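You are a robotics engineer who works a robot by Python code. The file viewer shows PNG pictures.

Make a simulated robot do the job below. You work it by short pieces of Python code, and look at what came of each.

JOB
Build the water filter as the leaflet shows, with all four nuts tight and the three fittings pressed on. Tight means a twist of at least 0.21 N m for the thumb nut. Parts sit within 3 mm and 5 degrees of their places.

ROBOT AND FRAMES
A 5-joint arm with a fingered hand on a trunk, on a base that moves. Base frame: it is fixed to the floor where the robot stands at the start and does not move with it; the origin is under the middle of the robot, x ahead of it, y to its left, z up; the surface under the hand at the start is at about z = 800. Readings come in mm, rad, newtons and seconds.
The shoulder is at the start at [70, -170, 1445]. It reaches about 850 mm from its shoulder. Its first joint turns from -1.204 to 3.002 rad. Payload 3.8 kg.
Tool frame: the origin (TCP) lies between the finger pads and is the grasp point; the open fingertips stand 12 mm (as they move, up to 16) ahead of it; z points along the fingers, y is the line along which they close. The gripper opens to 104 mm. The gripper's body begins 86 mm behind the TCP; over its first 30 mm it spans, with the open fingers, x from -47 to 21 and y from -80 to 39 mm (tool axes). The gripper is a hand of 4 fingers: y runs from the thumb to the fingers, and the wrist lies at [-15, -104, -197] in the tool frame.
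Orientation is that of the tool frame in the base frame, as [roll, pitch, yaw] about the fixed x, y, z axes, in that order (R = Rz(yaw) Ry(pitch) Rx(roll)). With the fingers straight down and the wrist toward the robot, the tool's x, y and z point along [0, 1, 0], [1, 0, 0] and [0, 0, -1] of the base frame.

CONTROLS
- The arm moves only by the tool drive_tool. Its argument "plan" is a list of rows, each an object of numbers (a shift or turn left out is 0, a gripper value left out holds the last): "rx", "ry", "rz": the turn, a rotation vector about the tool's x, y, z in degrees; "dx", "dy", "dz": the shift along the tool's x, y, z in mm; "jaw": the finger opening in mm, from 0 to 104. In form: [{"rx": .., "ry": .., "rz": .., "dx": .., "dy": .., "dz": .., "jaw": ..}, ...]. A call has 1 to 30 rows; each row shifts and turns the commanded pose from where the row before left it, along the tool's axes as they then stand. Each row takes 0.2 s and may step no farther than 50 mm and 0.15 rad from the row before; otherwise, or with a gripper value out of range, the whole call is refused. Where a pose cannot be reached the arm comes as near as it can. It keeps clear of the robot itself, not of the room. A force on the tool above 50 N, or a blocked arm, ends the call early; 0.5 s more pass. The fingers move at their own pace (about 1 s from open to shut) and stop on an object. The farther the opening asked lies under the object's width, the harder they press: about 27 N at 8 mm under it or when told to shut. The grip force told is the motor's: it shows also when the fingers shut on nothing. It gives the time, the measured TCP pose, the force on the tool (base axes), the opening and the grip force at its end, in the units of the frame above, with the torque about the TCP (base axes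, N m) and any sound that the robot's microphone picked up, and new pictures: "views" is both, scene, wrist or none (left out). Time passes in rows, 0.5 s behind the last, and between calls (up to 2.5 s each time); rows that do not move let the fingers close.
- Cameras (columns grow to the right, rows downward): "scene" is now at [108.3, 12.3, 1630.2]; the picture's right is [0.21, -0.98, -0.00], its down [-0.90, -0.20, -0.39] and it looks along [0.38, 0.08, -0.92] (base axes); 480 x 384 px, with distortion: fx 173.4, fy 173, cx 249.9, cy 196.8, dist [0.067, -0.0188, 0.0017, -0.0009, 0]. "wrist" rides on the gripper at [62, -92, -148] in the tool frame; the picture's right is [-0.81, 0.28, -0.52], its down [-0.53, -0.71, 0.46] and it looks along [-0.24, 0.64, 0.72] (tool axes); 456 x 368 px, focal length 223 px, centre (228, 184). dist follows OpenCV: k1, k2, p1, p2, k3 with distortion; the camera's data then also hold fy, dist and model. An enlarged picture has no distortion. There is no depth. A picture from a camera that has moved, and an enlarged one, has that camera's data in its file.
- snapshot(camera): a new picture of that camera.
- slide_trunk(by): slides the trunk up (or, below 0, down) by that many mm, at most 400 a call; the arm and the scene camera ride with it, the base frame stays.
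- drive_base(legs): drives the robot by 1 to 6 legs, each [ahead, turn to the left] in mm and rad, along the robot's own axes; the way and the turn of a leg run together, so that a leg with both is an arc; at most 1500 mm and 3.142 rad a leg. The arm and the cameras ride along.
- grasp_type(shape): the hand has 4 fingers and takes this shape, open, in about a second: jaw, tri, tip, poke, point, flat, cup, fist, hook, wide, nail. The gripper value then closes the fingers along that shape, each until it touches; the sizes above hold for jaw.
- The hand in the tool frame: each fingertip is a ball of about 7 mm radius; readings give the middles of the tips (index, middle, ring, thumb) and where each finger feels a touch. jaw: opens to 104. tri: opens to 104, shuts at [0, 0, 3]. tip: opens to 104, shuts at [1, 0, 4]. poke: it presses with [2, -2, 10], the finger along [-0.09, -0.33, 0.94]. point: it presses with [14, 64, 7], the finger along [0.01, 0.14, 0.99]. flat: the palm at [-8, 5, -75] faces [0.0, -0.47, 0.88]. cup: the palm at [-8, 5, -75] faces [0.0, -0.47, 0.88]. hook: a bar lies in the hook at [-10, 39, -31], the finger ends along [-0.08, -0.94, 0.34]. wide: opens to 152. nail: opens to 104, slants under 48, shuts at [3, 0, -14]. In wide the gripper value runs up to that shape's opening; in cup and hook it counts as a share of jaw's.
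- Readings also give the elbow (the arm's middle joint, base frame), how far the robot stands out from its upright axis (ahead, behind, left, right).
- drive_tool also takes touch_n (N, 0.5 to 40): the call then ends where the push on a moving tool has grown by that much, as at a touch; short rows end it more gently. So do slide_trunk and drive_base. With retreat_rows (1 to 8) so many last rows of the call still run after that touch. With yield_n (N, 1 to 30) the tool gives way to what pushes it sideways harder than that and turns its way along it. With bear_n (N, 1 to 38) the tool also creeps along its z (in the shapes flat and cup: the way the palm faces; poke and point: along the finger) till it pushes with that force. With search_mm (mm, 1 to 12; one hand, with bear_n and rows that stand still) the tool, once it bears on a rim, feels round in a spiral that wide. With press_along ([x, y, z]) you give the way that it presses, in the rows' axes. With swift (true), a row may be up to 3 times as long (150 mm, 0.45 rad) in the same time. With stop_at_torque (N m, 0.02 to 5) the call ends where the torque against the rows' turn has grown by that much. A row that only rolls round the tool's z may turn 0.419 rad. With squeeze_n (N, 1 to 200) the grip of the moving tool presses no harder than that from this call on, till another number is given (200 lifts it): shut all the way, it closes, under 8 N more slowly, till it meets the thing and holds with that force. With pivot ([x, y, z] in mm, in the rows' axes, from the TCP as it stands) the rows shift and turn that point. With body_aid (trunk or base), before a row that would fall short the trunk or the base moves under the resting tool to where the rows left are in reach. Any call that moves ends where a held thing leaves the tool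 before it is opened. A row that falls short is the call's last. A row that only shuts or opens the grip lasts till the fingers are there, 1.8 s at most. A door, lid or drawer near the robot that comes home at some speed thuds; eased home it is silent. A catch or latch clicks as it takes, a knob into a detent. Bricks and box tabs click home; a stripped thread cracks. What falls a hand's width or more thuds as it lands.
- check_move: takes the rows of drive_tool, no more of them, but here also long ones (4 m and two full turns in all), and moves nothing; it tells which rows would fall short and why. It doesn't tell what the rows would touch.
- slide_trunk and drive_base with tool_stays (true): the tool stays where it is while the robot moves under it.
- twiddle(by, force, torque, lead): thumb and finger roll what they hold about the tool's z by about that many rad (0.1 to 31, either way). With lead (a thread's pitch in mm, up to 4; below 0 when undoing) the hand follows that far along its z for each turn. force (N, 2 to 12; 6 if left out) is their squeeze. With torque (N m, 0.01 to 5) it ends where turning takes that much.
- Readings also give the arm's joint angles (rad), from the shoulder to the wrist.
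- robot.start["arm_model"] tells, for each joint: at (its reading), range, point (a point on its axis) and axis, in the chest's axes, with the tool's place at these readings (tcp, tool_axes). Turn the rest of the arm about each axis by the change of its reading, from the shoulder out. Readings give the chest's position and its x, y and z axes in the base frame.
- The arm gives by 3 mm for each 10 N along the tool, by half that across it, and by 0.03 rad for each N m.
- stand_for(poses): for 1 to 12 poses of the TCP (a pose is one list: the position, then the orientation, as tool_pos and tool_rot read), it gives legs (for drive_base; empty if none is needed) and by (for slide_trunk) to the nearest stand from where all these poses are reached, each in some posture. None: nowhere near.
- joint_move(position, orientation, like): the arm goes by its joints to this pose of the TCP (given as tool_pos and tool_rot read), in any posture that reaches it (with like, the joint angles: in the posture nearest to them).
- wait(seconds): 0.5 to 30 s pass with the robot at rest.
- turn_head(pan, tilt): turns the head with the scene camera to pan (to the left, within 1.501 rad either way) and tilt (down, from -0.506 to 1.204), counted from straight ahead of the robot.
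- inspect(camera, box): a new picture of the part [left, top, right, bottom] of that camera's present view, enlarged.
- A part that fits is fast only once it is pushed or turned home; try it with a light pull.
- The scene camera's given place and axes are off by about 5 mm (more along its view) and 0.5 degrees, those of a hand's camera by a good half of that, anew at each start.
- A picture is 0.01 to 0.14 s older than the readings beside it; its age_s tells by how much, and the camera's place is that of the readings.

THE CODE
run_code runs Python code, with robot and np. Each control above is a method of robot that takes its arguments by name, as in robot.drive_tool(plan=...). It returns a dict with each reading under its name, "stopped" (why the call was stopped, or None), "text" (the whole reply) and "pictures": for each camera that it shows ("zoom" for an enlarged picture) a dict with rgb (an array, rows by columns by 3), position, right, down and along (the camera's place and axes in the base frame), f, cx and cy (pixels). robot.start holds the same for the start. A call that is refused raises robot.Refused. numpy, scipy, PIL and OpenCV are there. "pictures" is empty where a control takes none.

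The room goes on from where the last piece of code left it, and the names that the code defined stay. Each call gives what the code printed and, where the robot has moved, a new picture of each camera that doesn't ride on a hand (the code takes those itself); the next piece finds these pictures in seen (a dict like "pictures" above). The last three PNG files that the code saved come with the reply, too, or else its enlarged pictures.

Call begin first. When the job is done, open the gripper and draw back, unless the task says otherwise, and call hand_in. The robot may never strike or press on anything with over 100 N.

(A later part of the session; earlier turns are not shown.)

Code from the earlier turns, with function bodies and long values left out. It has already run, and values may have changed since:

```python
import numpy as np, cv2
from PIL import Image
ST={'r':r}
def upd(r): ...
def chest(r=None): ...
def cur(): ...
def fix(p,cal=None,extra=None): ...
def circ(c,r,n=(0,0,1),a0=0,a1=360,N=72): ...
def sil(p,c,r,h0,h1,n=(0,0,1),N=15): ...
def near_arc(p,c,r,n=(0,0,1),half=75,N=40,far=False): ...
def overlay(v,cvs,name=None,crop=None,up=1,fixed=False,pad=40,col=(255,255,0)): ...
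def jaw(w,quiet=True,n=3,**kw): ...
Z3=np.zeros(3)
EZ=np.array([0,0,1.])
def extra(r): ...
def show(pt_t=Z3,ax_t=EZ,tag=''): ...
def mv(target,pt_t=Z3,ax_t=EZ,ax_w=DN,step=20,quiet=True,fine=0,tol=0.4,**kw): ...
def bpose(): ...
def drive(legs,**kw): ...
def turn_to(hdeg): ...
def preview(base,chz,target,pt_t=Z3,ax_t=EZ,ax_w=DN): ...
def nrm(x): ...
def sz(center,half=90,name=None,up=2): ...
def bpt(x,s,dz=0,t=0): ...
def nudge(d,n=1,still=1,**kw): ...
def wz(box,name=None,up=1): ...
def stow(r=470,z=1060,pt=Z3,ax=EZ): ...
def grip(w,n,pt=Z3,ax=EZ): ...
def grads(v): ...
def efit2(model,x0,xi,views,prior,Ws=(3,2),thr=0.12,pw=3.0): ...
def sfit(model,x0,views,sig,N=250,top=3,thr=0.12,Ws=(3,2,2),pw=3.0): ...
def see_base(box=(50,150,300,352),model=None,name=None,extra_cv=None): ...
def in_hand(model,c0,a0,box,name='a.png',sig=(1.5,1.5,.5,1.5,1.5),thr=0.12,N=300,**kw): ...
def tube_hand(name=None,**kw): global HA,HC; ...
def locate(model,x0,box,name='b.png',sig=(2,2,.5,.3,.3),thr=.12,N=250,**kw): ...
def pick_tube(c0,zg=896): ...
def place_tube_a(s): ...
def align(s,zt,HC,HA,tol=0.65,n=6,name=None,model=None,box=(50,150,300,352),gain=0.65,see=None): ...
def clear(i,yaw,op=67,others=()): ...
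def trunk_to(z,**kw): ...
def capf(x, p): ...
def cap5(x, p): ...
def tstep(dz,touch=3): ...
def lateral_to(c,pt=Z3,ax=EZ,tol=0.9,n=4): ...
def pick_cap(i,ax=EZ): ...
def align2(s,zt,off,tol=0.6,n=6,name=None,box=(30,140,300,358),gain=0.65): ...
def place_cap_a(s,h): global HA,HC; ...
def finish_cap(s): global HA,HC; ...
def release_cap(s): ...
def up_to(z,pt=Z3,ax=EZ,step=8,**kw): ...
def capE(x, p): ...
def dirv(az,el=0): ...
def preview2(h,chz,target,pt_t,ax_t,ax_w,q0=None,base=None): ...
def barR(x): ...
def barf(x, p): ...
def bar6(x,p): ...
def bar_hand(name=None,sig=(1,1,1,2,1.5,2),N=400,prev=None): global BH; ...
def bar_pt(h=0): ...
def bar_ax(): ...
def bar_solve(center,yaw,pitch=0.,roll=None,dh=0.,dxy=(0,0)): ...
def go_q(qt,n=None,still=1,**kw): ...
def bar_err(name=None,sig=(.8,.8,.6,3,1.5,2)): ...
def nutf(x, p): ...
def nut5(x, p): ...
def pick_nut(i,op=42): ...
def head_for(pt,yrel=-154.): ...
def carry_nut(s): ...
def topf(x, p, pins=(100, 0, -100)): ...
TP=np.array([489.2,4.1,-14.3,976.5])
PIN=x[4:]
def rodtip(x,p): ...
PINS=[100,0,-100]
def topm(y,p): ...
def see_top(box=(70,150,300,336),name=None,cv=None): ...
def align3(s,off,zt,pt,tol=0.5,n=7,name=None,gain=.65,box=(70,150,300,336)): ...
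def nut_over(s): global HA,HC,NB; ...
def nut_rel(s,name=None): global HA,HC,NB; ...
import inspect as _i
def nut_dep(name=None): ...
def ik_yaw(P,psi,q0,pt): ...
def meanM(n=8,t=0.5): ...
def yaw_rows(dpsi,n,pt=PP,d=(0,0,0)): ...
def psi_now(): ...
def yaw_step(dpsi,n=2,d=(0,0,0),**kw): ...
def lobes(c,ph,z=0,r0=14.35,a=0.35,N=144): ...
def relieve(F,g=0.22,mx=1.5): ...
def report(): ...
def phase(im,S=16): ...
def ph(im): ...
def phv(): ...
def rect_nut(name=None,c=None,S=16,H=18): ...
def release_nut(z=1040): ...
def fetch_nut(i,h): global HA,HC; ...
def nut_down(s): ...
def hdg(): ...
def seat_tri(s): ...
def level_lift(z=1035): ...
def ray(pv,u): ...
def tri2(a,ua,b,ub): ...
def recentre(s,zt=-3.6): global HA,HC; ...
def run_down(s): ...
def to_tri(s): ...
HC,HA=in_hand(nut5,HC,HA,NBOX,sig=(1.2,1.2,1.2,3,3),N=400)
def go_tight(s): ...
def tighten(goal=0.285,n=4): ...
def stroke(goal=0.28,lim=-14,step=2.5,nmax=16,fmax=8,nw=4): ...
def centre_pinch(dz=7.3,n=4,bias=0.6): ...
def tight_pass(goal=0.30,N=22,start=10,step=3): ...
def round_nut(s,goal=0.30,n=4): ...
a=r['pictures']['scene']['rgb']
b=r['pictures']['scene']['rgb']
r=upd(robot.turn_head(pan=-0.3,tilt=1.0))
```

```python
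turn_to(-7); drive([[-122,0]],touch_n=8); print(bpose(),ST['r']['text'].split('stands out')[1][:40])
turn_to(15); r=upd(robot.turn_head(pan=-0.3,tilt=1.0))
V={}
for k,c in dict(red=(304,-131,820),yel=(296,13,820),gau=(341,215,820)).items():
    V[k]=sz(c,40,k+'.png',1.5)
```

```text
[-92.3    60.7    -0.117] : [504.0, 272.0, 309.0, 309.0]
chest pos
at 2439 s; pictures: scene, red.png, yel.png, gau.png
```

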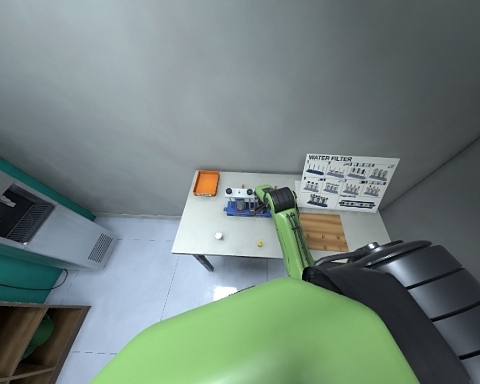

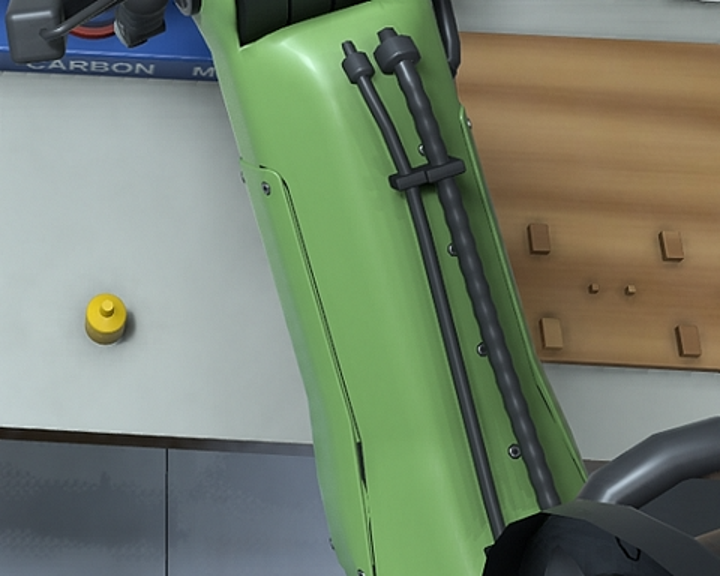

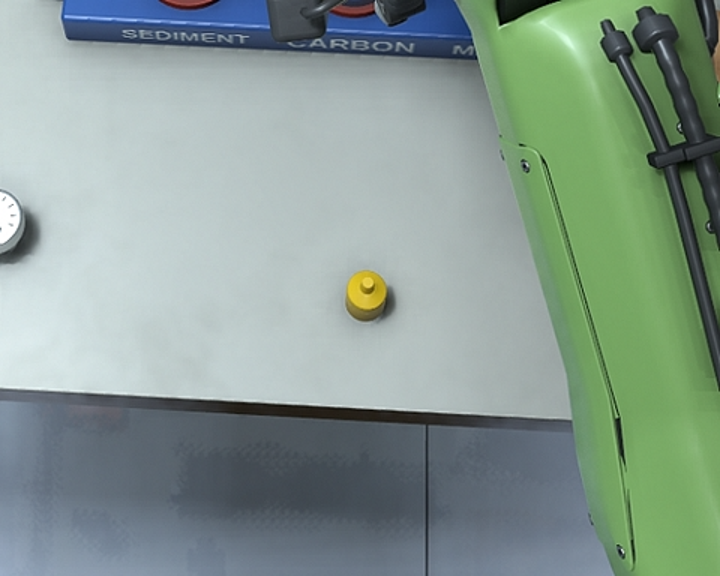

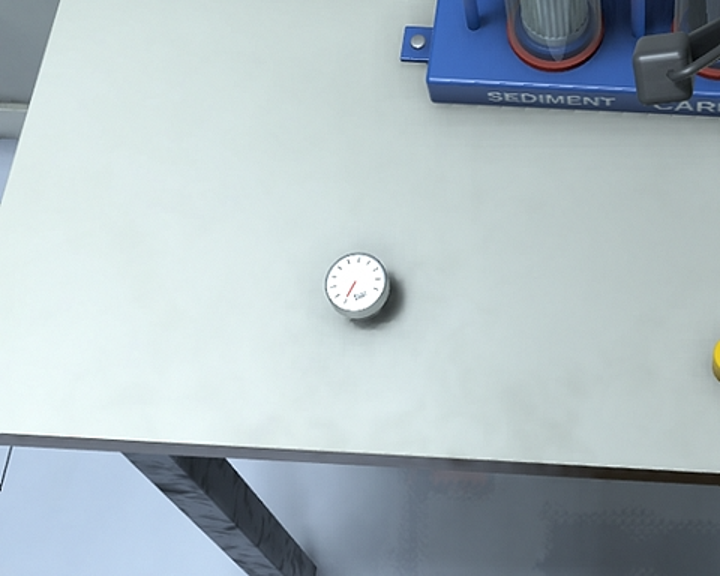

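```python
FT=dict(red=np.array([304,-131.]),yel=np.array([296,13.]),gau=np.array([341,215.]))
b=bpose()
for k,c in FT.items():
    h=head_for(c,-160)
    for cz in (1470,1420,1380): print(k,round(h,1),cz,preview([b[0],b[1],h],cz,[*c,822]))
upd(robot.grasp_type(shape='tip')); jaw(46)
turn_to(head_for(FT['yel'],-160)); mv([*FT['yel'],1000],step=12); trunk_to(1420); mv([*FT['yel'],900],step=10,quiet=False)
za=wz([150,190,270,310],'a.png',1.6)
mv([FT['yel'][0]+10,FT['yel'][1]-45,868],step=10,quiet=False); zb=wz([90,170,230,300],'b.png',1.6)
```

```text
red -4.5 1470 rel [ 408. -160. -648.] yaw -5.2 q [-0.171  0.011  1.445 -0.628  0.018] e 0.0 elbow [ -63. -115. 1131.]
red -4.5 1420 rel [ 408. -160. -598.] yaw -5.2 q [-0.217  0.012  1.67  -0.807  0.02 ] e 0.0 elbow [ -79. -115. 1082.]
red -4.5 1380 rel [ 408. -160. -558.] yaw -5.3 q [-0.235  0.014  1.827 -0.946  0.022] e 0.0 elbow [ -85. -115. 1043.]
yel 17.3 1470 rel [ 355. -160. -648.] yaw 16.6 q [-0.319  0.012  1.563 -0.598  0.019] e 0.0 elbow [ -47. -108. 1138.]
yel 17.3 1420 rel [ 355. -160. -598.] yaw 16.6 q [-0.369  0.014  1.783 -0.769  0.022] e 0.0 elbow [ -63. -113. 1093.]
yel 17.3 1380 rel [ 355. -160. -558.] yaw 16.5 q [-0.392  0.016  1.941 -0.904  0.025] e 0.0 elbow [ -70. -116. 1055.]
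gau 40.1 1470 rel [ 430. -160. -648.] yaw 39.4 q [-0.11   0.01   1.388 -0.633  0.017] e 0.0 elbow [  68.  -32. 1129.]
gau 40.1 1420 rel [ 430. -160. -598.] yaw 39.4 q [-0.155  0.012  1.615 -0.814  0.019] e 0.0 elbow [  57.  -42. 1080.]
gau 40.1 1380 rel [ 430. -160. -558.] yaw 39.3 q [-0.172  0.013  1.773 -0.955  0.022] e 0.0 elbow [  52.  -46. 1041.]
 pt [295.4  12.8 897.9] tilt(x,y) [ 0.12 -0.08] yaw 16.3 F [-0.7, 0.7, 0.5] M [0.03, -0.02, -0.01] open 45.3 grip 0.0 chest z 1420.8 q [-0.401  0.016  2.072 -1.025  0.023]  
 pt [307.5 -30.8 868.6] tilt(x,y) [0.01 0.12] yaw 9.9 F [0.4, 0.5, 0.0] M [0.0, 0.01, 0.03] open 45.3 grip 0.1 chest z 1420.7 q [-0.407  0.148  1.962 -0.918  0.232]
at 2449 s; pictures: scene, a.png, b.png
```

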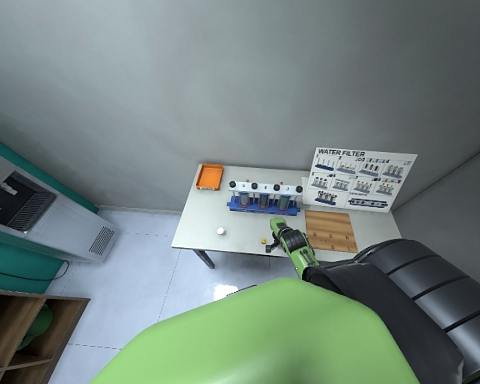

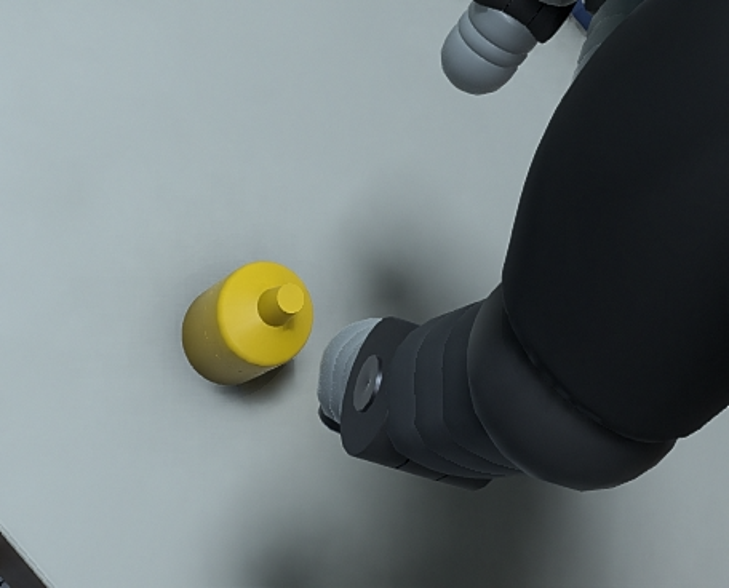

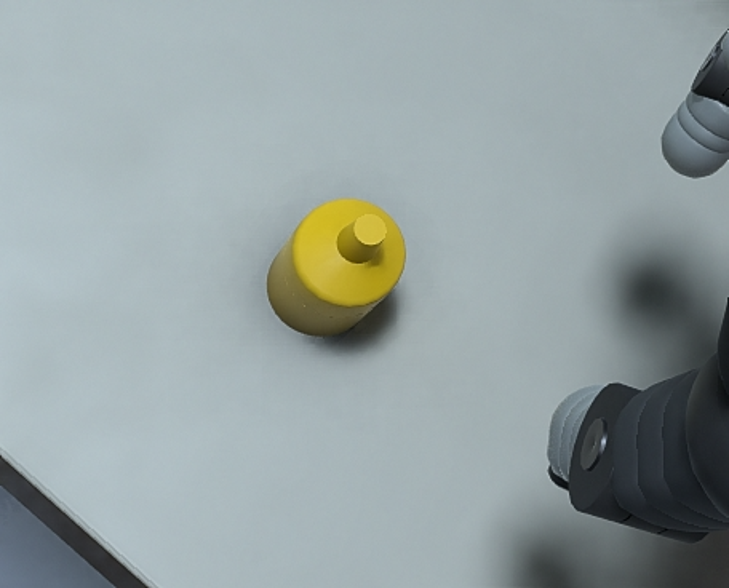

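```python
print(tri2(fix(za),np.array([290,298])/1.6,fix(zb),np.array([370,230])/1.6), tri2(fix(za),np.array([265,314])/1.6,fix(zb),np.array([349,253])/1.6))
```

```text
(array([292.248,  11.459, 844.137]), np.float64(0.7422478042391161)) (array([291.268,  11.531, 833.511]), np.float64(0.7678438381808883))
at 2449 s; pictures: none, as the robot has not moved
```

```python
ZT=800.5
def yelf(x,p):
    c=np.array([x[0],x[1],ZT]); R_,H1,rt,H2=x[2:6]
    return [near_arc(p,c+[0,0,.5],R_,half=80,N=40),near_arc(p,c+[0,0,H1],R_,half=80,N=40,far=True),circ(c+[0,0,H2],rt,N=30)]+sil(p,c,R_,3,H1-2,N=15)
x,q=sfit(yelf,[291.8,11.5,12.5,32,3.3,43.6],[za,zb],[1,1,.7,1.5,.3,1],N=500); print(x,q)
A=overlay(za,lambda p:yelf(x,p),crop='auto',up=3); B=overlay(zb,lambda p:yelf(x,p),crop='auto',up=3)
Image.fromarray(A).save('a.png');Image.fromarray(B).save('b.png'); YF=x
```

```text
[292.145  11.539  10.333  32.631   2.877  44.891] (0.22, 0.38, 0.69)
at 2449 s; pictures: a.png, b.png
```

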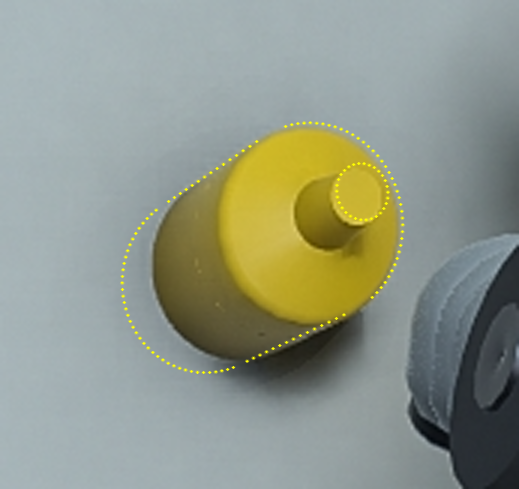

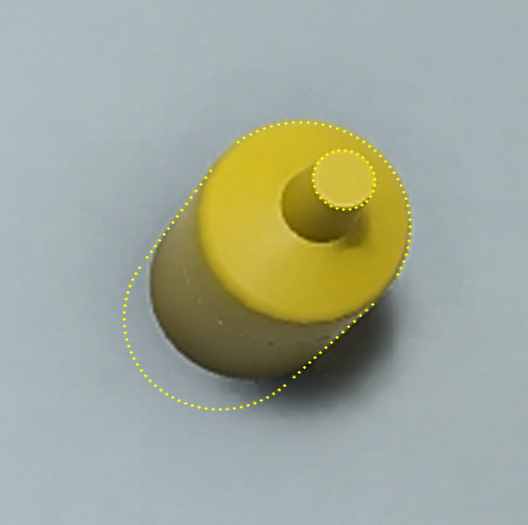

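```python
def yelf(x,p):
    c=np.array([x[0],x[1],ZT]); R_,H1,rt,H2=x[2:6]
    return [near_arc(p,c+[0,0,.5],R_,half=80,N=40),near_arc(p,c+[0,0,H1],R_,half=80,N=40,far=True),circ(c+[0,0,H2],rt,N=30)]+sil(p,c,R_,3,H1-2,N=15)
for v in (za,zb):
    x,q=sfit(yelf,[294.5,10.5,10.7,26,3.0,38],[v],[2,2,.4,2,.2,2],N=800); print(x,q)
x,q=sfit(yelf,x,[za,zb],[1,1,.4,1.5,.3,1.5],N=500); print(x,q)
A=overlay(za,lambda p:yelf(x,p),crop='auto',up=3); B=overlay(zb,lambda p:yelf(x,p),crop='auto',up=3); C=overlay(V['yel'],lambda p:yelf(x,p),crop='auto',up=4)
Image.fromarray(A).save('a.png');Image.fromarray(B).save('b.png');Image.fromarray(C).save('c.png'); YF=x
```

```text
[296.248   9.737  10.887  21.743   2.943  34.64 ] (0.14, 0.87, 0.95)
[296.963  11.45   10.914  21.93    2.976  34.867] (0.12, 0.89, 0.98)
[297.054  11.427  10.988  21.547   2.973  34.656] (0.14, 0.49, 0.73)
at 2449 s; pictures: a.png, b.png, c.png
```

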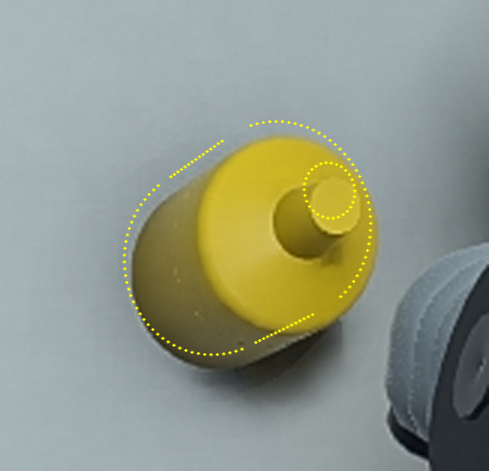

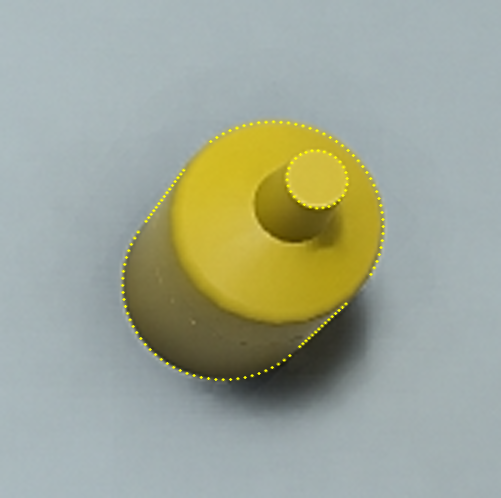

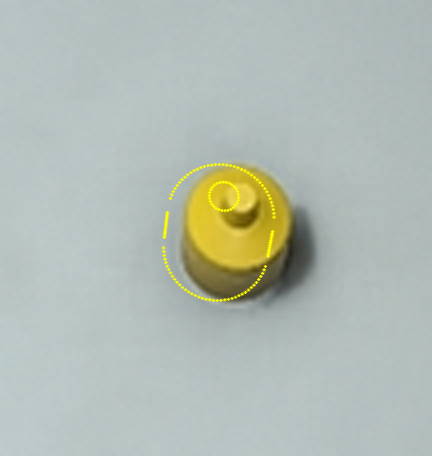

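```python
def yel5(x,p): # x[:3] = centre of the bottom face
    n=nrm(x[3:5]/100); c=x[:3]
    return [near_arc(p,c+.5*n,11,n,half=80,N=40),near_arc(p,c+21.8*n,11,n,half=80,N=40,far=True),circ(c+34.9*n,3.0,n,N=36)]+sil(p,c,11,3,19.5,n,N=15)
FBOX=[165,195,275,290]
def pick_fit(model,xy,htop,hg,op,N=8,yc=0.8,box=(150,190,270,310)):
    """hg: height of the fingertip centres over the part's bottom"""
    global HC,HA
    jaw(op); mv([*xy,ZT+htop+38],step=10)
    x,q=locate(model,[*xy,ZT,0,0],list(box),sig=(2,2,.4,.2,.2),N=400); assert q[2]>.6 and np.linalg.norm(x[:2]-xy)<5
    r=mv([*x[:2],ZT+htop+14],np.array([0,yc,0]),step=5,touch_n=3); assert not r['stopped']; ST['pt'],ST['ax']=Z3,EZ
    for k in range(4):
        x,q=locate(model,x,FBOX,None,sig=(1.2,1.2,.5,.2,.2),N=200); e=x[:3]-(cur()[0]+cur()[1]@np.array([0,yc,0])); print('  off',e)
        if np.linalg.norm(e[:2])<0.8: break
        nudge(e*[.8,.8,0])
    r=nudge((0,0,e[2]+hg+3.4),n=12,touch_n=2.5); show(); assert not r['stopped']
    c,a=in_hand(model,[0,yc,hg+3.4],EZ,FBOX,None,sig=(1.2,1.2,1,.3,.3),N=300)
    if np.linalg.norm(c[:2]-[0,yc])>1.0: nudge(cur()[1]@np.r_[(c[:2]-[0,yc])*.8,0],n=2)
    grip(0,N); jaw(0)
    nudge((0,0,25),n=8); show()
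    HC,HA=in_hand(model,[0,yc,hg+3.4],EZ,FBOX,sig=(1.2,1.2,1.2,4,4),N=600); print(ST['r']['fingertips'])
mv([296.5,10.3,885],step=10); upd(robot.grasp_type(shape='tri'))
pick_fit(yel5,np.array([296.5,10.3]),35,14.5,38)
```

```text
located [296.527  10.146 800.241  -0.087   0.049] (0.2, 0.71, 0.95)
located [297.504  10.567 799.804  -0.202   0.177] (0.23, 0.69, 0.87)
  off [  0.435  -0.653 -49.095]
 pt [296.    9.4 818.9] tilt(x,y) [-0.1   0.03] yaw 16.0 F [0.8, -0.5, 0.1] M [0.03, 0.02, 0.03] open 39.7 grip 0.0 chest z 1420.7 q [-0.368  0.019  1.772 -0.759  0.033]  
in hand [296.731   9.293 800.939  -0.038   0.121] (0.19, 0.61, 0.93) tool [-0.323  0.702 17.959] [ -0.227   0.163 100.   ]
grip pt [295.8   9.3 818.8] tilt(x,y) [-0.1   0.03] yaw 16.0 F [0.1, 0.8, 1.0] M [-0.01, 0.0, 0.02] open 15.2 grip 7.6 chest z 1420.8 q [-0.368  0.019  1.772 -0.759  0.033]  ['mean force: [0.12, -0.04, 0.25]', 'touch: [[6.5, 9.1, 4.0], [-5.8, 7.5, 4.5], -, [-0.3, -12.1, 4.2]]']
 pt [295.9  10.6 843.9] tilt(x,y) [-0.05  0.05] yaw 16.0 F [-0.3, 0.5, 0.3] M [-0.03, 0.05, 0.0] open 15.6 grip 8.1 chest z 1420.7 q [-0.384  0.021  1.869 -0.841  0.035]  ['touch: [[5.0, 9.7, 4.1], [-6.7, 8.1, 3.6], -, [-0.9, -11.0, 3.7]]']
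in hand [296.985   9.947 826.372  -2.806   2.182] (0.17, 0.65, 0.72) tool [-0.944  0.873 17.527] [-2.969  2.154 99.933]
[[8.4, 12.8, 3.9], [-9.2, 13.4, 3.1], [-26.1, -5.7, -66.5], [-0.8, -17.3, 3.6]]
at 2464 s; pictures: scene, b.png, a.png
```

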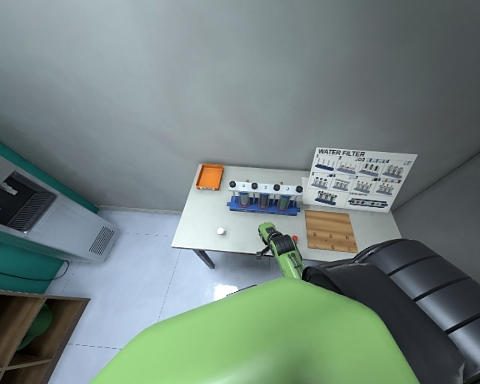

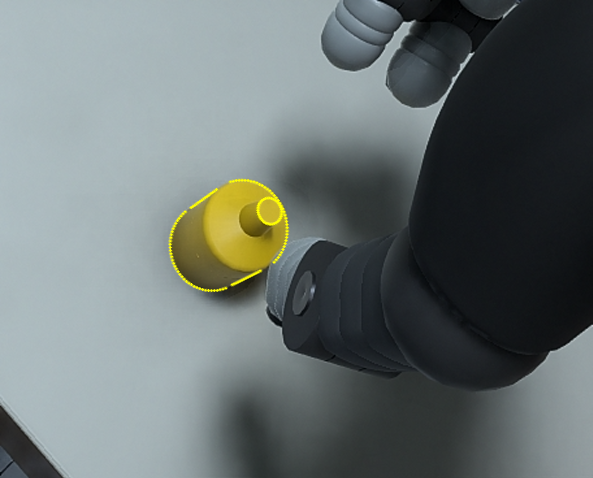

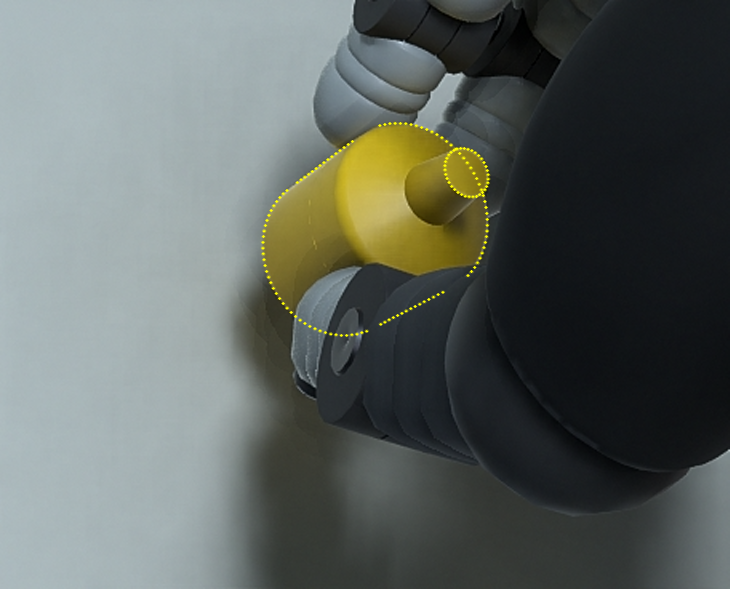

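```python
def carry_fit(s,model,box=None):
    global HC,HA
    up_to(900,HC,EZ,step=8); trunk_to(1470); c,Rc=chest(); p,R=cur(); t=c+Rc@np.array([max(420,(Rc.T@(p-c))[0]),-160,0]); t[2]=1030
    mv([*p[:2],990],HC,EZ,step=8); mv(t,HC,EZ,step=8); turn_to(head_for(bpt(TP,s),-158))
    mv(bpt(TP,s,54),HC,EZ,step=8); mv(bpt(TP,s,42),HC,EZ,step=6,quiet=False)
    HC,HA=in_hand(model,HC,HA,box or FBOX,sig=(1.2,1.2,1.2,3,3),N=400)
    y,q=see_top(name='b.png'); print(y,q); return y
y=carry_fit(-100,yel5); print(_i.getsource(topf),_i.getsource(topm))
```

```text
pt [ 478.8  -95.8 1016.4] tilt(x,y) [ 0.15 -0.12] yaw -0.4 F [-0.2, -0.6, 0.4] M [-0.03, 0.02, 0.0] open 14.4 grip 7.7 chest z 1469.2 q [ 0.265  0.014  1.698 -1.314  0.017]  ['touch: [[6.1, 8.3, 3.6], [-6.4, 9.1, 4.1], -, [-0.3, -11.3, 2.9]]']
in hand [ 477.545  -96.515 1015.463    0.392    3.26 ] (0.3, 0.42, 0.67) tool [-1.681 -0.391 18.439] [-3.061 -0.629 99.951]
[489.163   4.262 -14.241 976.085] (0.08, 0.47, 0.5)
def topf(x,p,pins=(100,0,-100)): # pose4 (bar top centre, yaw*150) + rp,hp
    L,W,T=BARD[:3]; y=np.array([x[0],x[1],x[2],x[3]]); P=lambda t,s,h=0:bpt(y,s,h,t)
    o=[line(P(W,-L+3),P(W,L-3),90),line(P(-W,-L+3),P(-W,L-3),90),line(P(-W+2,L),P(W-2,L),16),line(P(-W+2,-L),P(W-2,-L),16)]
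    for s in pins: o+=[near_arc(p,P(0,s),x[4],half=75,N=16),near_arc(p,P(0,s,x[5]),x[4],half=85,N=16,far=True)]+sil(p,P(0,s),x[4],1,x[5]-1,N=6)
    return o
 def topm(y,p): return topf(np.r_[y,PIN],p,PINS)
at 2479 s; pictures: scene, a.png, b.png
```

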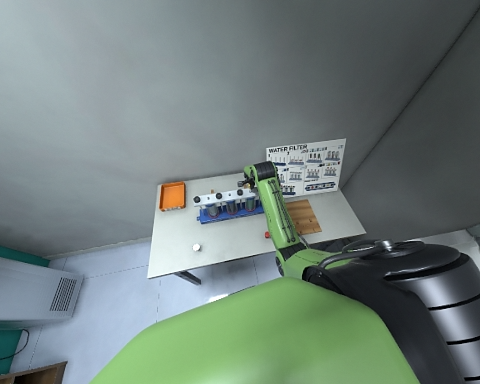

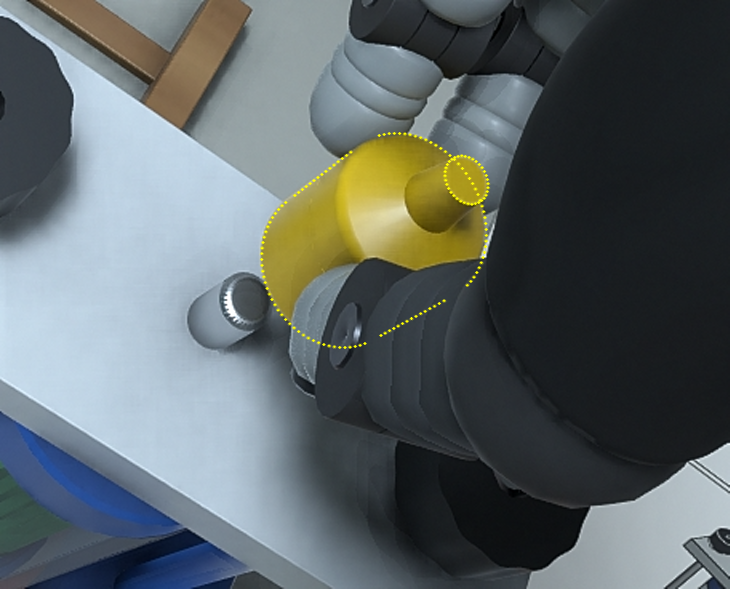

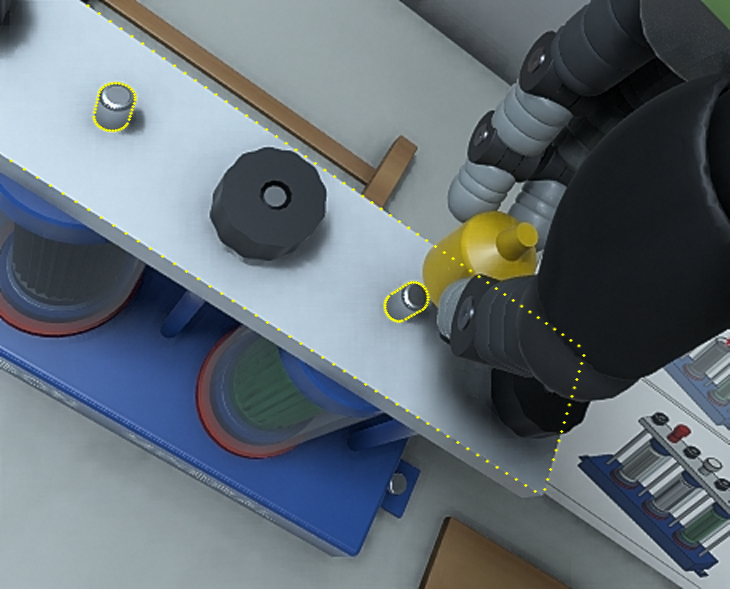

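```python
print(PIN)
def fit_rel(s,model,name=None,box=None):
    global HC,HA
    HC,HA=in_hand(model,HC,HA,box or FBOX,name,sig=(.8,.8,1.0,2.5,2.5),N=400); y,q=see_top(); p,R=cur(); rel=p+R@HC-bpt(y,s,0)
    print('bottom above bar',rel.round(2),'tilt',np.degrees((R@HA)[:2]).round(2),q); return rel
def fit_over(s,model,box=None):
    global HC,HA
    ax=HA*.8+EZ*.2; ax/=np.linalg.norm(ax); ST['ax']=ax
    r=mv(bpt(TP,s,21),HC,ax,step=4,touch_n=3); assert not r['stopped']
    if s in PINS: PINS.remove(s)
    cs=[in_hand(model,HC,HA,box or FBOX,'c.png',sig=(.7,.7,.7,2,2),N=300) for k in range(2)]; HC=np.mean([c[0] for c in cs],0); HA=np.mean([c[1] for c in cs],0)
    return align3(s,np.zeros(3),16.5,HC,name='b.png')
y,e=fit_over(-100,yel5); rel=fit_rel(-100,yel5,'a.png')
```

```text
[ 4.388 11.96 ]
in hand [480.446 -95.353 997.07   -0.218   0.259] (0.38, 0.4, 0.67) tool [-1.746 -0.296 18.689] [-2.848 -0.829 99.956]
in hand [480.81  -95.354 996.731  -0.657  -0.164] (0.32, 0.45, 0.66) tool [-1.738  0.065 19.032] [-2.407 -0.41  99.97 ]
  top [489.562   4.155 -14.318 976.023] (0.1, 0.38, 0.4) err [-0.597 -0.036 -4.377]
  top [489.709   4.641 -14.133 977.836] (0.11, 0.36, 0.39) err [ 0.529  0.174 -2.266]
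  top [488.199   3.606 -14.131 976.178] (0.11, 0.39, 0.4) err [-0.48   0.338 -0.925]
  top [488.099   3.597 -14.136 976.102] (0.12, 0.38, 0.4) err [-0.383  0.33  -0.701]
  top [487.611   4.437 -14.342 976.462] (0.09, 0.39, 0.4) err [ 0.513 -0.937 -0.639]
  top [489.279   4.835 -14.406 976.221] (0.08, 0.39, 0.4) err [-0.582 -0.653 -0.379]
  top [489.006   3.61  -14.218 977.209] (0.1, 0.38, 0.4) err [ 0.788  0.728 -0.693]
in hand [479.275 -96.732 993.667  -0.218  -0.494] (0.15, 0.52, 0.68) tool [-1.8    0.403 19.597] [-1.996 -0.463 99.979]
bottom above bar [-0.27 -0.78 16.45] tilt [0.13 0.28] (0.1, 0.38, 0.4)
at 2484 s; pictures: scene, c.png, b.png, a.png
```

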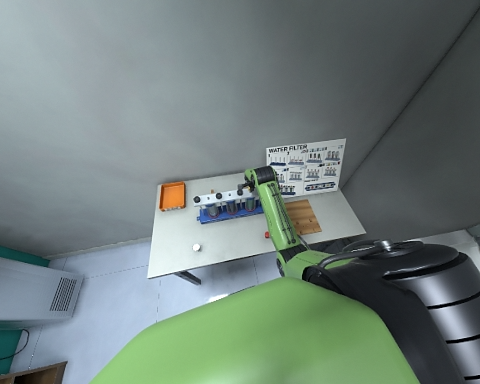

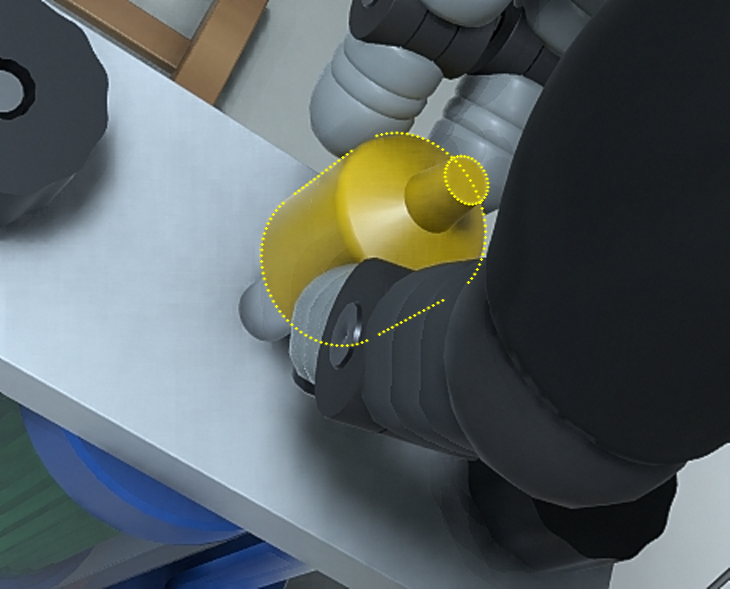

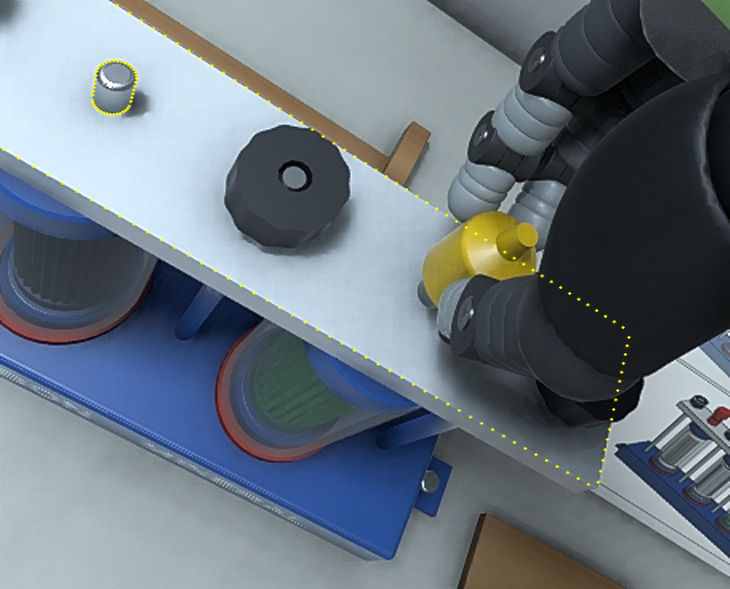

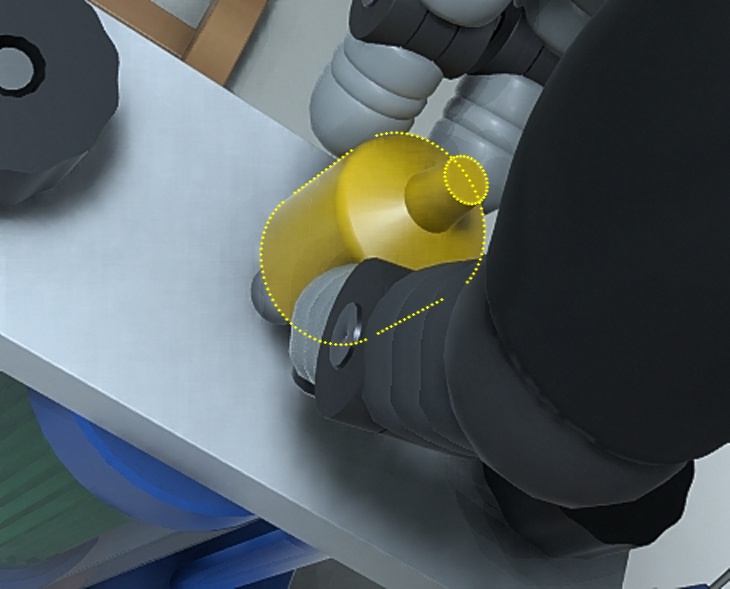

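```python
def fit_rel(s,model,name=None,box=None,z0=None):
    global HC,HA
    c0=HC.copy()
    HC,HA=in_hand(model,c0,HA,box or FBOX,name,sig=(.8,.8,.8,2.5,2.5),N=400); y,q=see_top(); p,R=cur(); rel=p+R@HC-bpt(y,s,0)
    print('bottom above bar',rel.round(2),'tilt',np.degrees((R@HA)[:2]).round(2),q); return rel
HC=np.array([-1.5,-0.1,18.6]); ST['pt']=HC
r=nudge((0.5,0.5,-3),n=4,touch_n=3); rel=fit_rel(-100,yel5)
r=nudge((-rel[0]*.5,-rel[1]*.5,-6),n=10,touch_n=3); show(); print(meanM(2)); rel=fit_rel(-100,yel5,'a.png')
```

```text
in hand [480.862 -97.198 988.882  -0.371  -0.48 ] (0.15, 0.5, 0.68) tool [-1.665  0.188 19.184] [-2.004 -0.309 99.979]
bottom above bar [ 0.03  0.13 12.87] tilt [0.21 0.28] (0.09, 0.39, 0.39)
 pt [ 479.8  -94.7 1002.7] tilt(x,y) [0.44 1.41] yaw -2.5 F [1.1, 0.2, -0.6] M [0.01, 0.0, -0.03] open 11.1 grip 5.8 chest z 1469.2 q [ 0.246  0.016  1.611 -1.203  0.065]  ['touch: [[6.6, 6.9, 3.7], [-6.8, 8.5, 6.2], -, [-0.8, -11.5, 2.8]]']
(array([ 0.18, -0.18,  0.1 ]), array([-0.02 , -0.015,  0.005]), array([0.   , 0.005, 0.005]))
in hand [479.016 -95.675 983.415   6.355  -4.463] (0.16, 0.51, 0.64) tool [-1.493 -0.868 19.348] [ 1.674 -7.182 99.728]
bottom above bar [-0.63  0.13  7.  ] tilt [-3.63  2.55] (0.11, 0.37, 0.4)
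at 2489 s; pictures: scene, a.png
```

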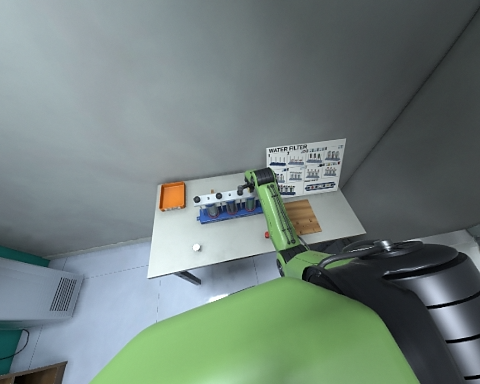

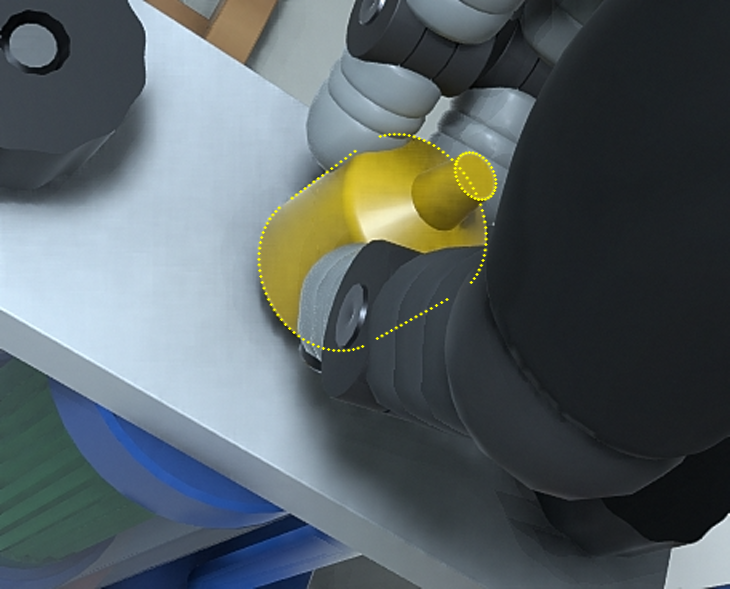

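```python
r=nudge((-0.7,0.5,-4),n=8,touch_n=3); show(); print(meanM(2)); rel=fit_rel(-100,yel5,'a.png')
```

```text
pt [ 478.8  -94.2 1000.3] tilt(x,y) [0.45 1.47] yaw -2.6 F [-0.4, -0.8, 0.5] M [-0.03, -0.03, 0.0] open 9.8 grip 7.3 chest z 1469.1 q [ 0.243  0.014  1.602 -1.192  0.065]  ['touch: [[5.8, 7.2, 3.9], [-6.3, 8.9, 7.0], -, [-1.5, -10.7, 2.3]]']
(array([ 0.34, -1.  , -0.5 ]), array([-0.025, -0.025,  0.02 ]), array([0.005, 0.015, 0.   ]))
in hand [478.614 -95.269 981.159   5.041  -4.507] (0.11, 0.45, 0.65) tool [-1.667 -0.561 19.102] [ 1.782 -5.876 99.811]
bottom above bar [-0.84  0.27  3.66] tilt [-2.88  2.58] (0.12, 0.37, 0.4)
at 2492 s; pictures: scene, a.png
```

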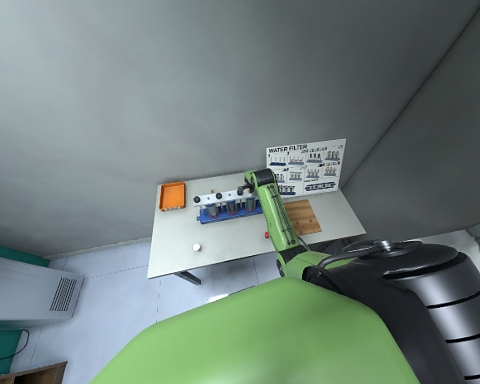

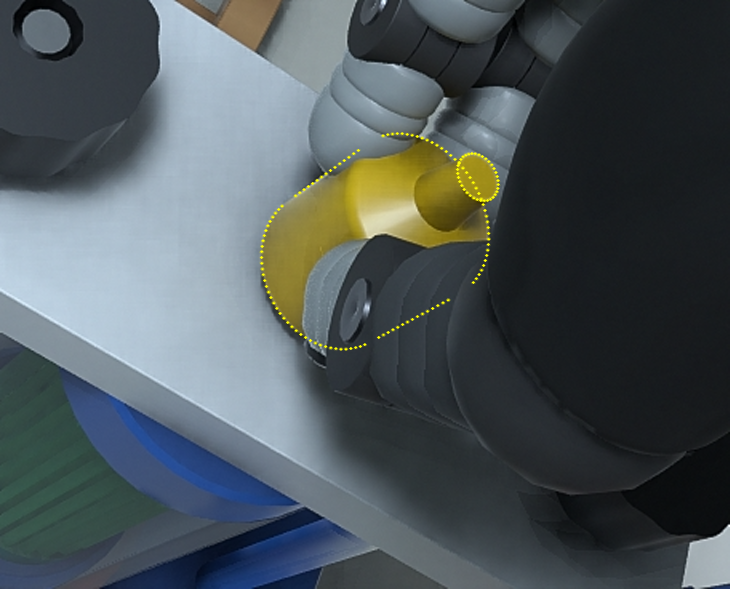

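```python
r=nudge((0,0,-4),n=8,touch_n=3); show(); print(meanM(2)); rel=fit_rel(-100,yel5,'a.png')
```

```text
pt [480.5 -93.5 995.9] tilt(x,y) [0.55 1.41] yaw -2.5 F [1.3, 0.8, 2.1] M [-0.02, -0.02, -0.02] open 11.6 grip 8.0 chest z 1469.2 q [ 0.241  0.014  1.593 -1.18   0.065]  ['touch: [[5.8, 6.9, 3.0], [-7.4, 8.8, 6.5], -, [-1.3, -11.1, 2.4]]']
(array([0.68, 0.48, 2.28]), array([-0.005, -0.075, -0.025]), array([0.015, 0.005, 0.015]))
in hand [480.328 -95.456 976.436   4.264  -2.607] (0.12, 0.5, 0.66) tool [-2.447 -0.255 19.408] [-0.078 -5.224 99.863]
bottom above bar [-0.4   0.08  0.34] tilt [-2.44  1.49] (0.13, 0.34, 0.38)
at 2495 s; pictures: scene, a.png
```

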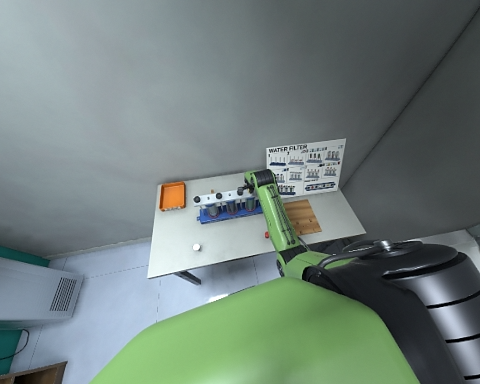

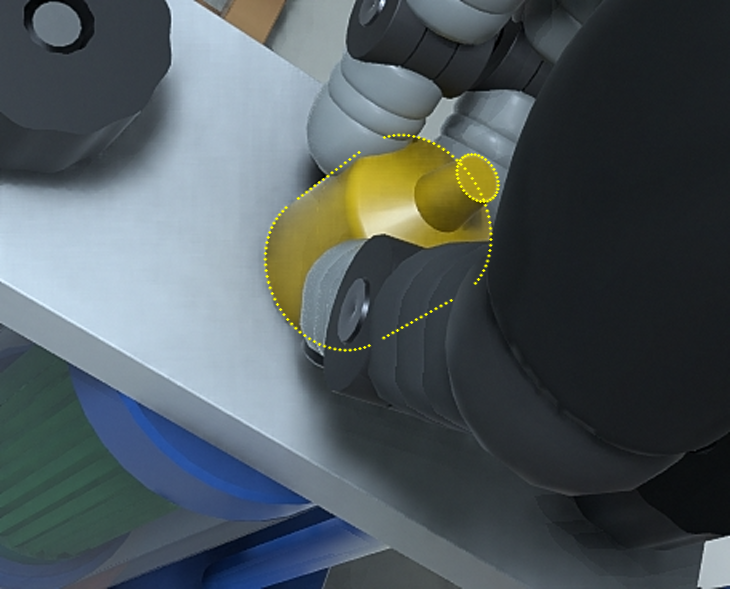

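```python
jaw(36,n=4); show(); rel=fit_rel(-100,yel5,'a.png'); rel=fit_rel(-100,yel5); p=sz(bpt(TP,-100,12),35,'b.png',2)
```

```text
pt [480.3 -95.1 994.1] tilt(x,y) [0.44 1.41] yaw -2.5 F [0.4, 0.2, 0.4] M [-0.02, 0.02, -0.02] open 36.9 grip 0.1 chest z 1469.2 q [ 0.239  0.014  1.592 -1.176  0.065]  ['mean force: [0.14, 0.33, 0.42]']
in hand [480.987 -97.626 974.97   -0.479   0.681] (0.16, 0.58, 0.85) tool [-2.972  0.669 19.067] [-3.16  -0.152 99.95 ]
bottom above bar [ 0.06 -0.65 -0.66] tilt [ 0.27 -0.39] (0.09, 0.35, 0.38)
in hand [481.014 -97.621 975.01   -0.769   0.675] (0.14, 0.58, 0.86) tool [-2.965  0.696 19.027] [-3.141  0.138 99.951]
bottom above bar [ 0.14 -0.63 -0.67] tilt [ 0.44 -0.39] (0.09, 0.34, 0.38)
at 2497 s; pictures: scene, a.png, b.png
```

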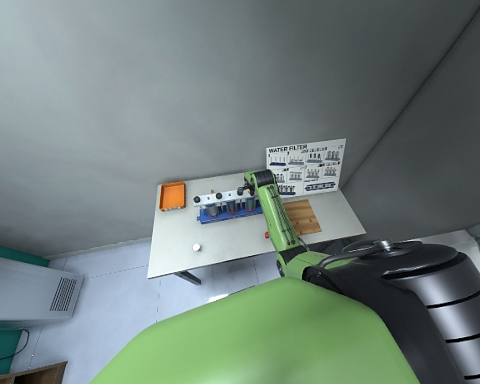

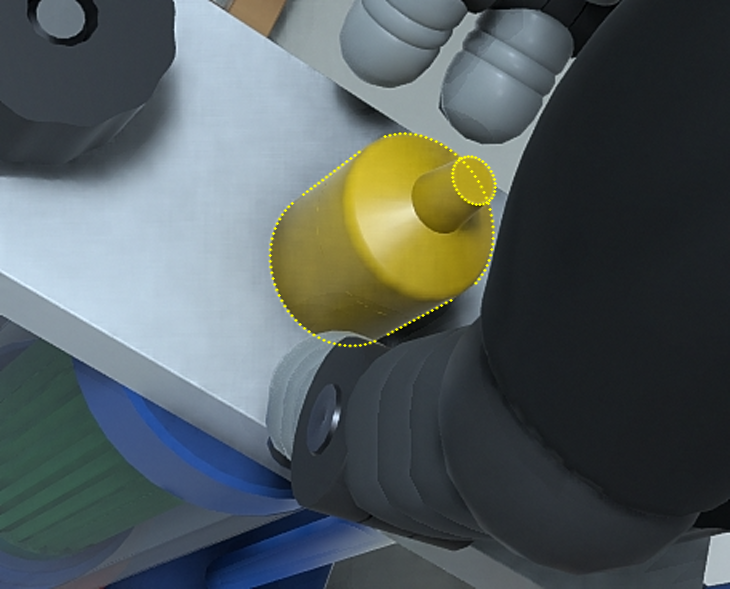

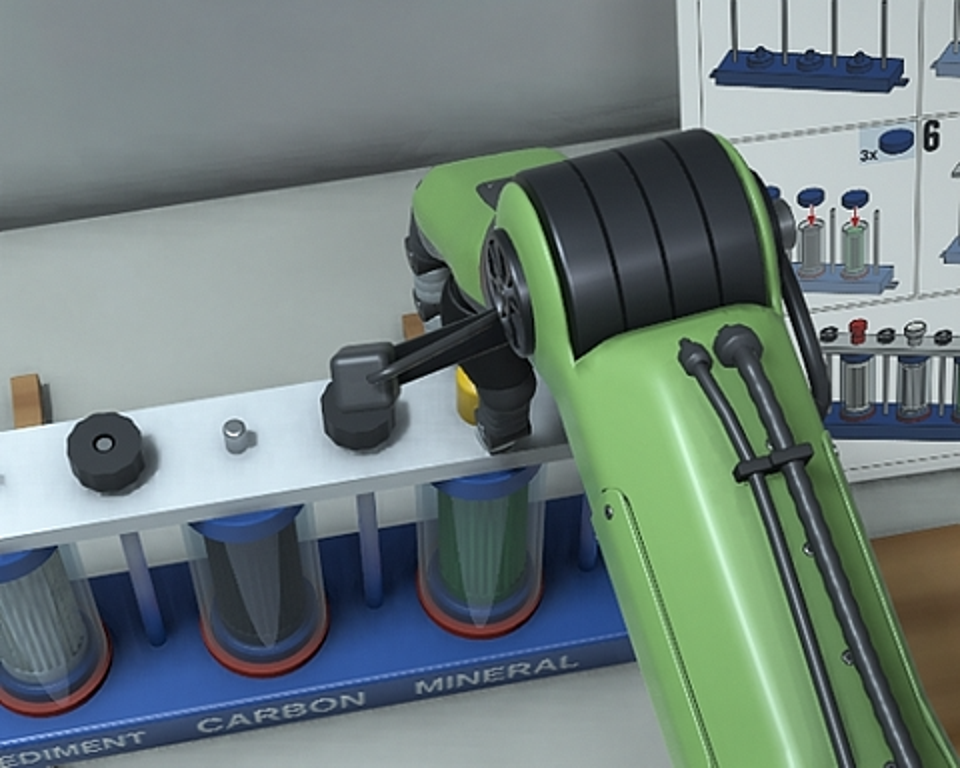

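```python
def snd(r): return [l for l in extra(r) if not l.startswith(('touch','mean force'))]
def centre_on(s,model,hg,yc=0.8,box=None):
    global HC,HA
    ST['pt'],ST['ax']=Z3,EZ; p,R=cur(); c=p+R@HC
    mv(c+[0,0,0.0],np.array([0,yc,hg+3.4]),step=2); HC=np.array([0,yc,hg+3.4]); HA=EZ.copy()
    for k in range(4):
        HC,HA=in_hand(model,HC,EZ,box or FBOX,None,sig=(1.2,1.2,.8,.5,.5),N=300); e=HC-[0,yc,hg+3.4]
        if np.linalg.norm(e[:2])<0.7 and abs(e[2])<1.2: break
        nudge(cur()[1]@e*.75,n=2); HC=HC-e*.75
def push(dz,n,fmax):
    """stepwise vertical move with the force read after each step"""
    out=[]
    for k in range(n):
        r=nudge((0,0,dz),n=1,still=3); F=np.array(r['mean force']); out.append(f"{cur()[0][2]:.1f}:{F[2]:.1f}({F[0]:.0f},{F[1]:.0f})")
        if snd(r): out.append(str(snd(r)))
        if abs(F[2])>=fmax and F[2]*dz<0 or np.linalg.norm(F[:2])>8 or r['stopped']: break
    print(' '.join(out)); return F
centre_on(-100,yel5,15.5); rel=fit_rel(-100,yel5); grip(0,20); print(meanM(2))
F=push(-1.0,9,20); rel=fit_rel(-100,yel5,'a.png'); print(ST['r']['fingertips'])
```

```text
in hand [479.49  -96.326 974.849  -0.428   0.51 ] (0.12, 0.65, 0.92) tool [ 0.41   1.076 19.251] [-0.403  0.395 99.998]
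in hand [479.454 -96.303 974.99   -0.743   0.691] (0.13, 0.74, 0.93) tool [ 0.433  1.04  19.11 ] [-0.579  0.713 99.996]
bottom above bar [ 0.14 -0.71 -0.84] tilt [ 0.43 -0.4 ] (0.13, 0.32, 0.38)
grip pt [478.2 -96.6 994.2] tilt(x,y) [ 0.02 -0.06] yaw -0.9 F [0.8, 0.1, -0.1] M [-0.02, -0.01, -0.01] open 11.6 grip 18.6 chest z 1469.2 q [ 0.244  0.016  1.587 -1.185  0.026]  ['mean force: [0.12, -0.03, 0.18]', 'touch: [[6.8, 9.1, 3.9], [-6.1, 7.1, 3.6], -, [-0.3, -10.9, 2.7]]']
(array([-0.4 ,  0.22,  0.35]), array([0.   , 0.005, 0.   ]), array([0.02 , 0.005, 0.02 ]))
994.1:1.9(-0,-1) 994.0:2.7(0,-1) 993.7:4.2(0,-1) 993.9:5.8(0,-0) 993.8:7.5(-0,-1) 993.7:8.8(-1,-1) ['heard: snap'] 993.6:10.8(-1,-1) 993.5:11.9(-1,-1) 993.6:14.1(-2,-1)
in hand [481.245 -95.716 975.317  -0.794   0.503] (0.21, 0.58, 0.72) tool [ 0.168  1.322 18.293] [-0.692  0.141 99.998]
bottom above bar [ 0.51 -0.39 -1.06] tilt [ 0.45 -0.29] (0.13, 0.32, 0.38)
[[7.3, 13.2, 4.3], [-9.0, 11.7, 2.6], [-24.6, -3.1, -65.7], [-0.2, -15.0, 3.3]]
at 2509 s; pictures: scene, a.png
```

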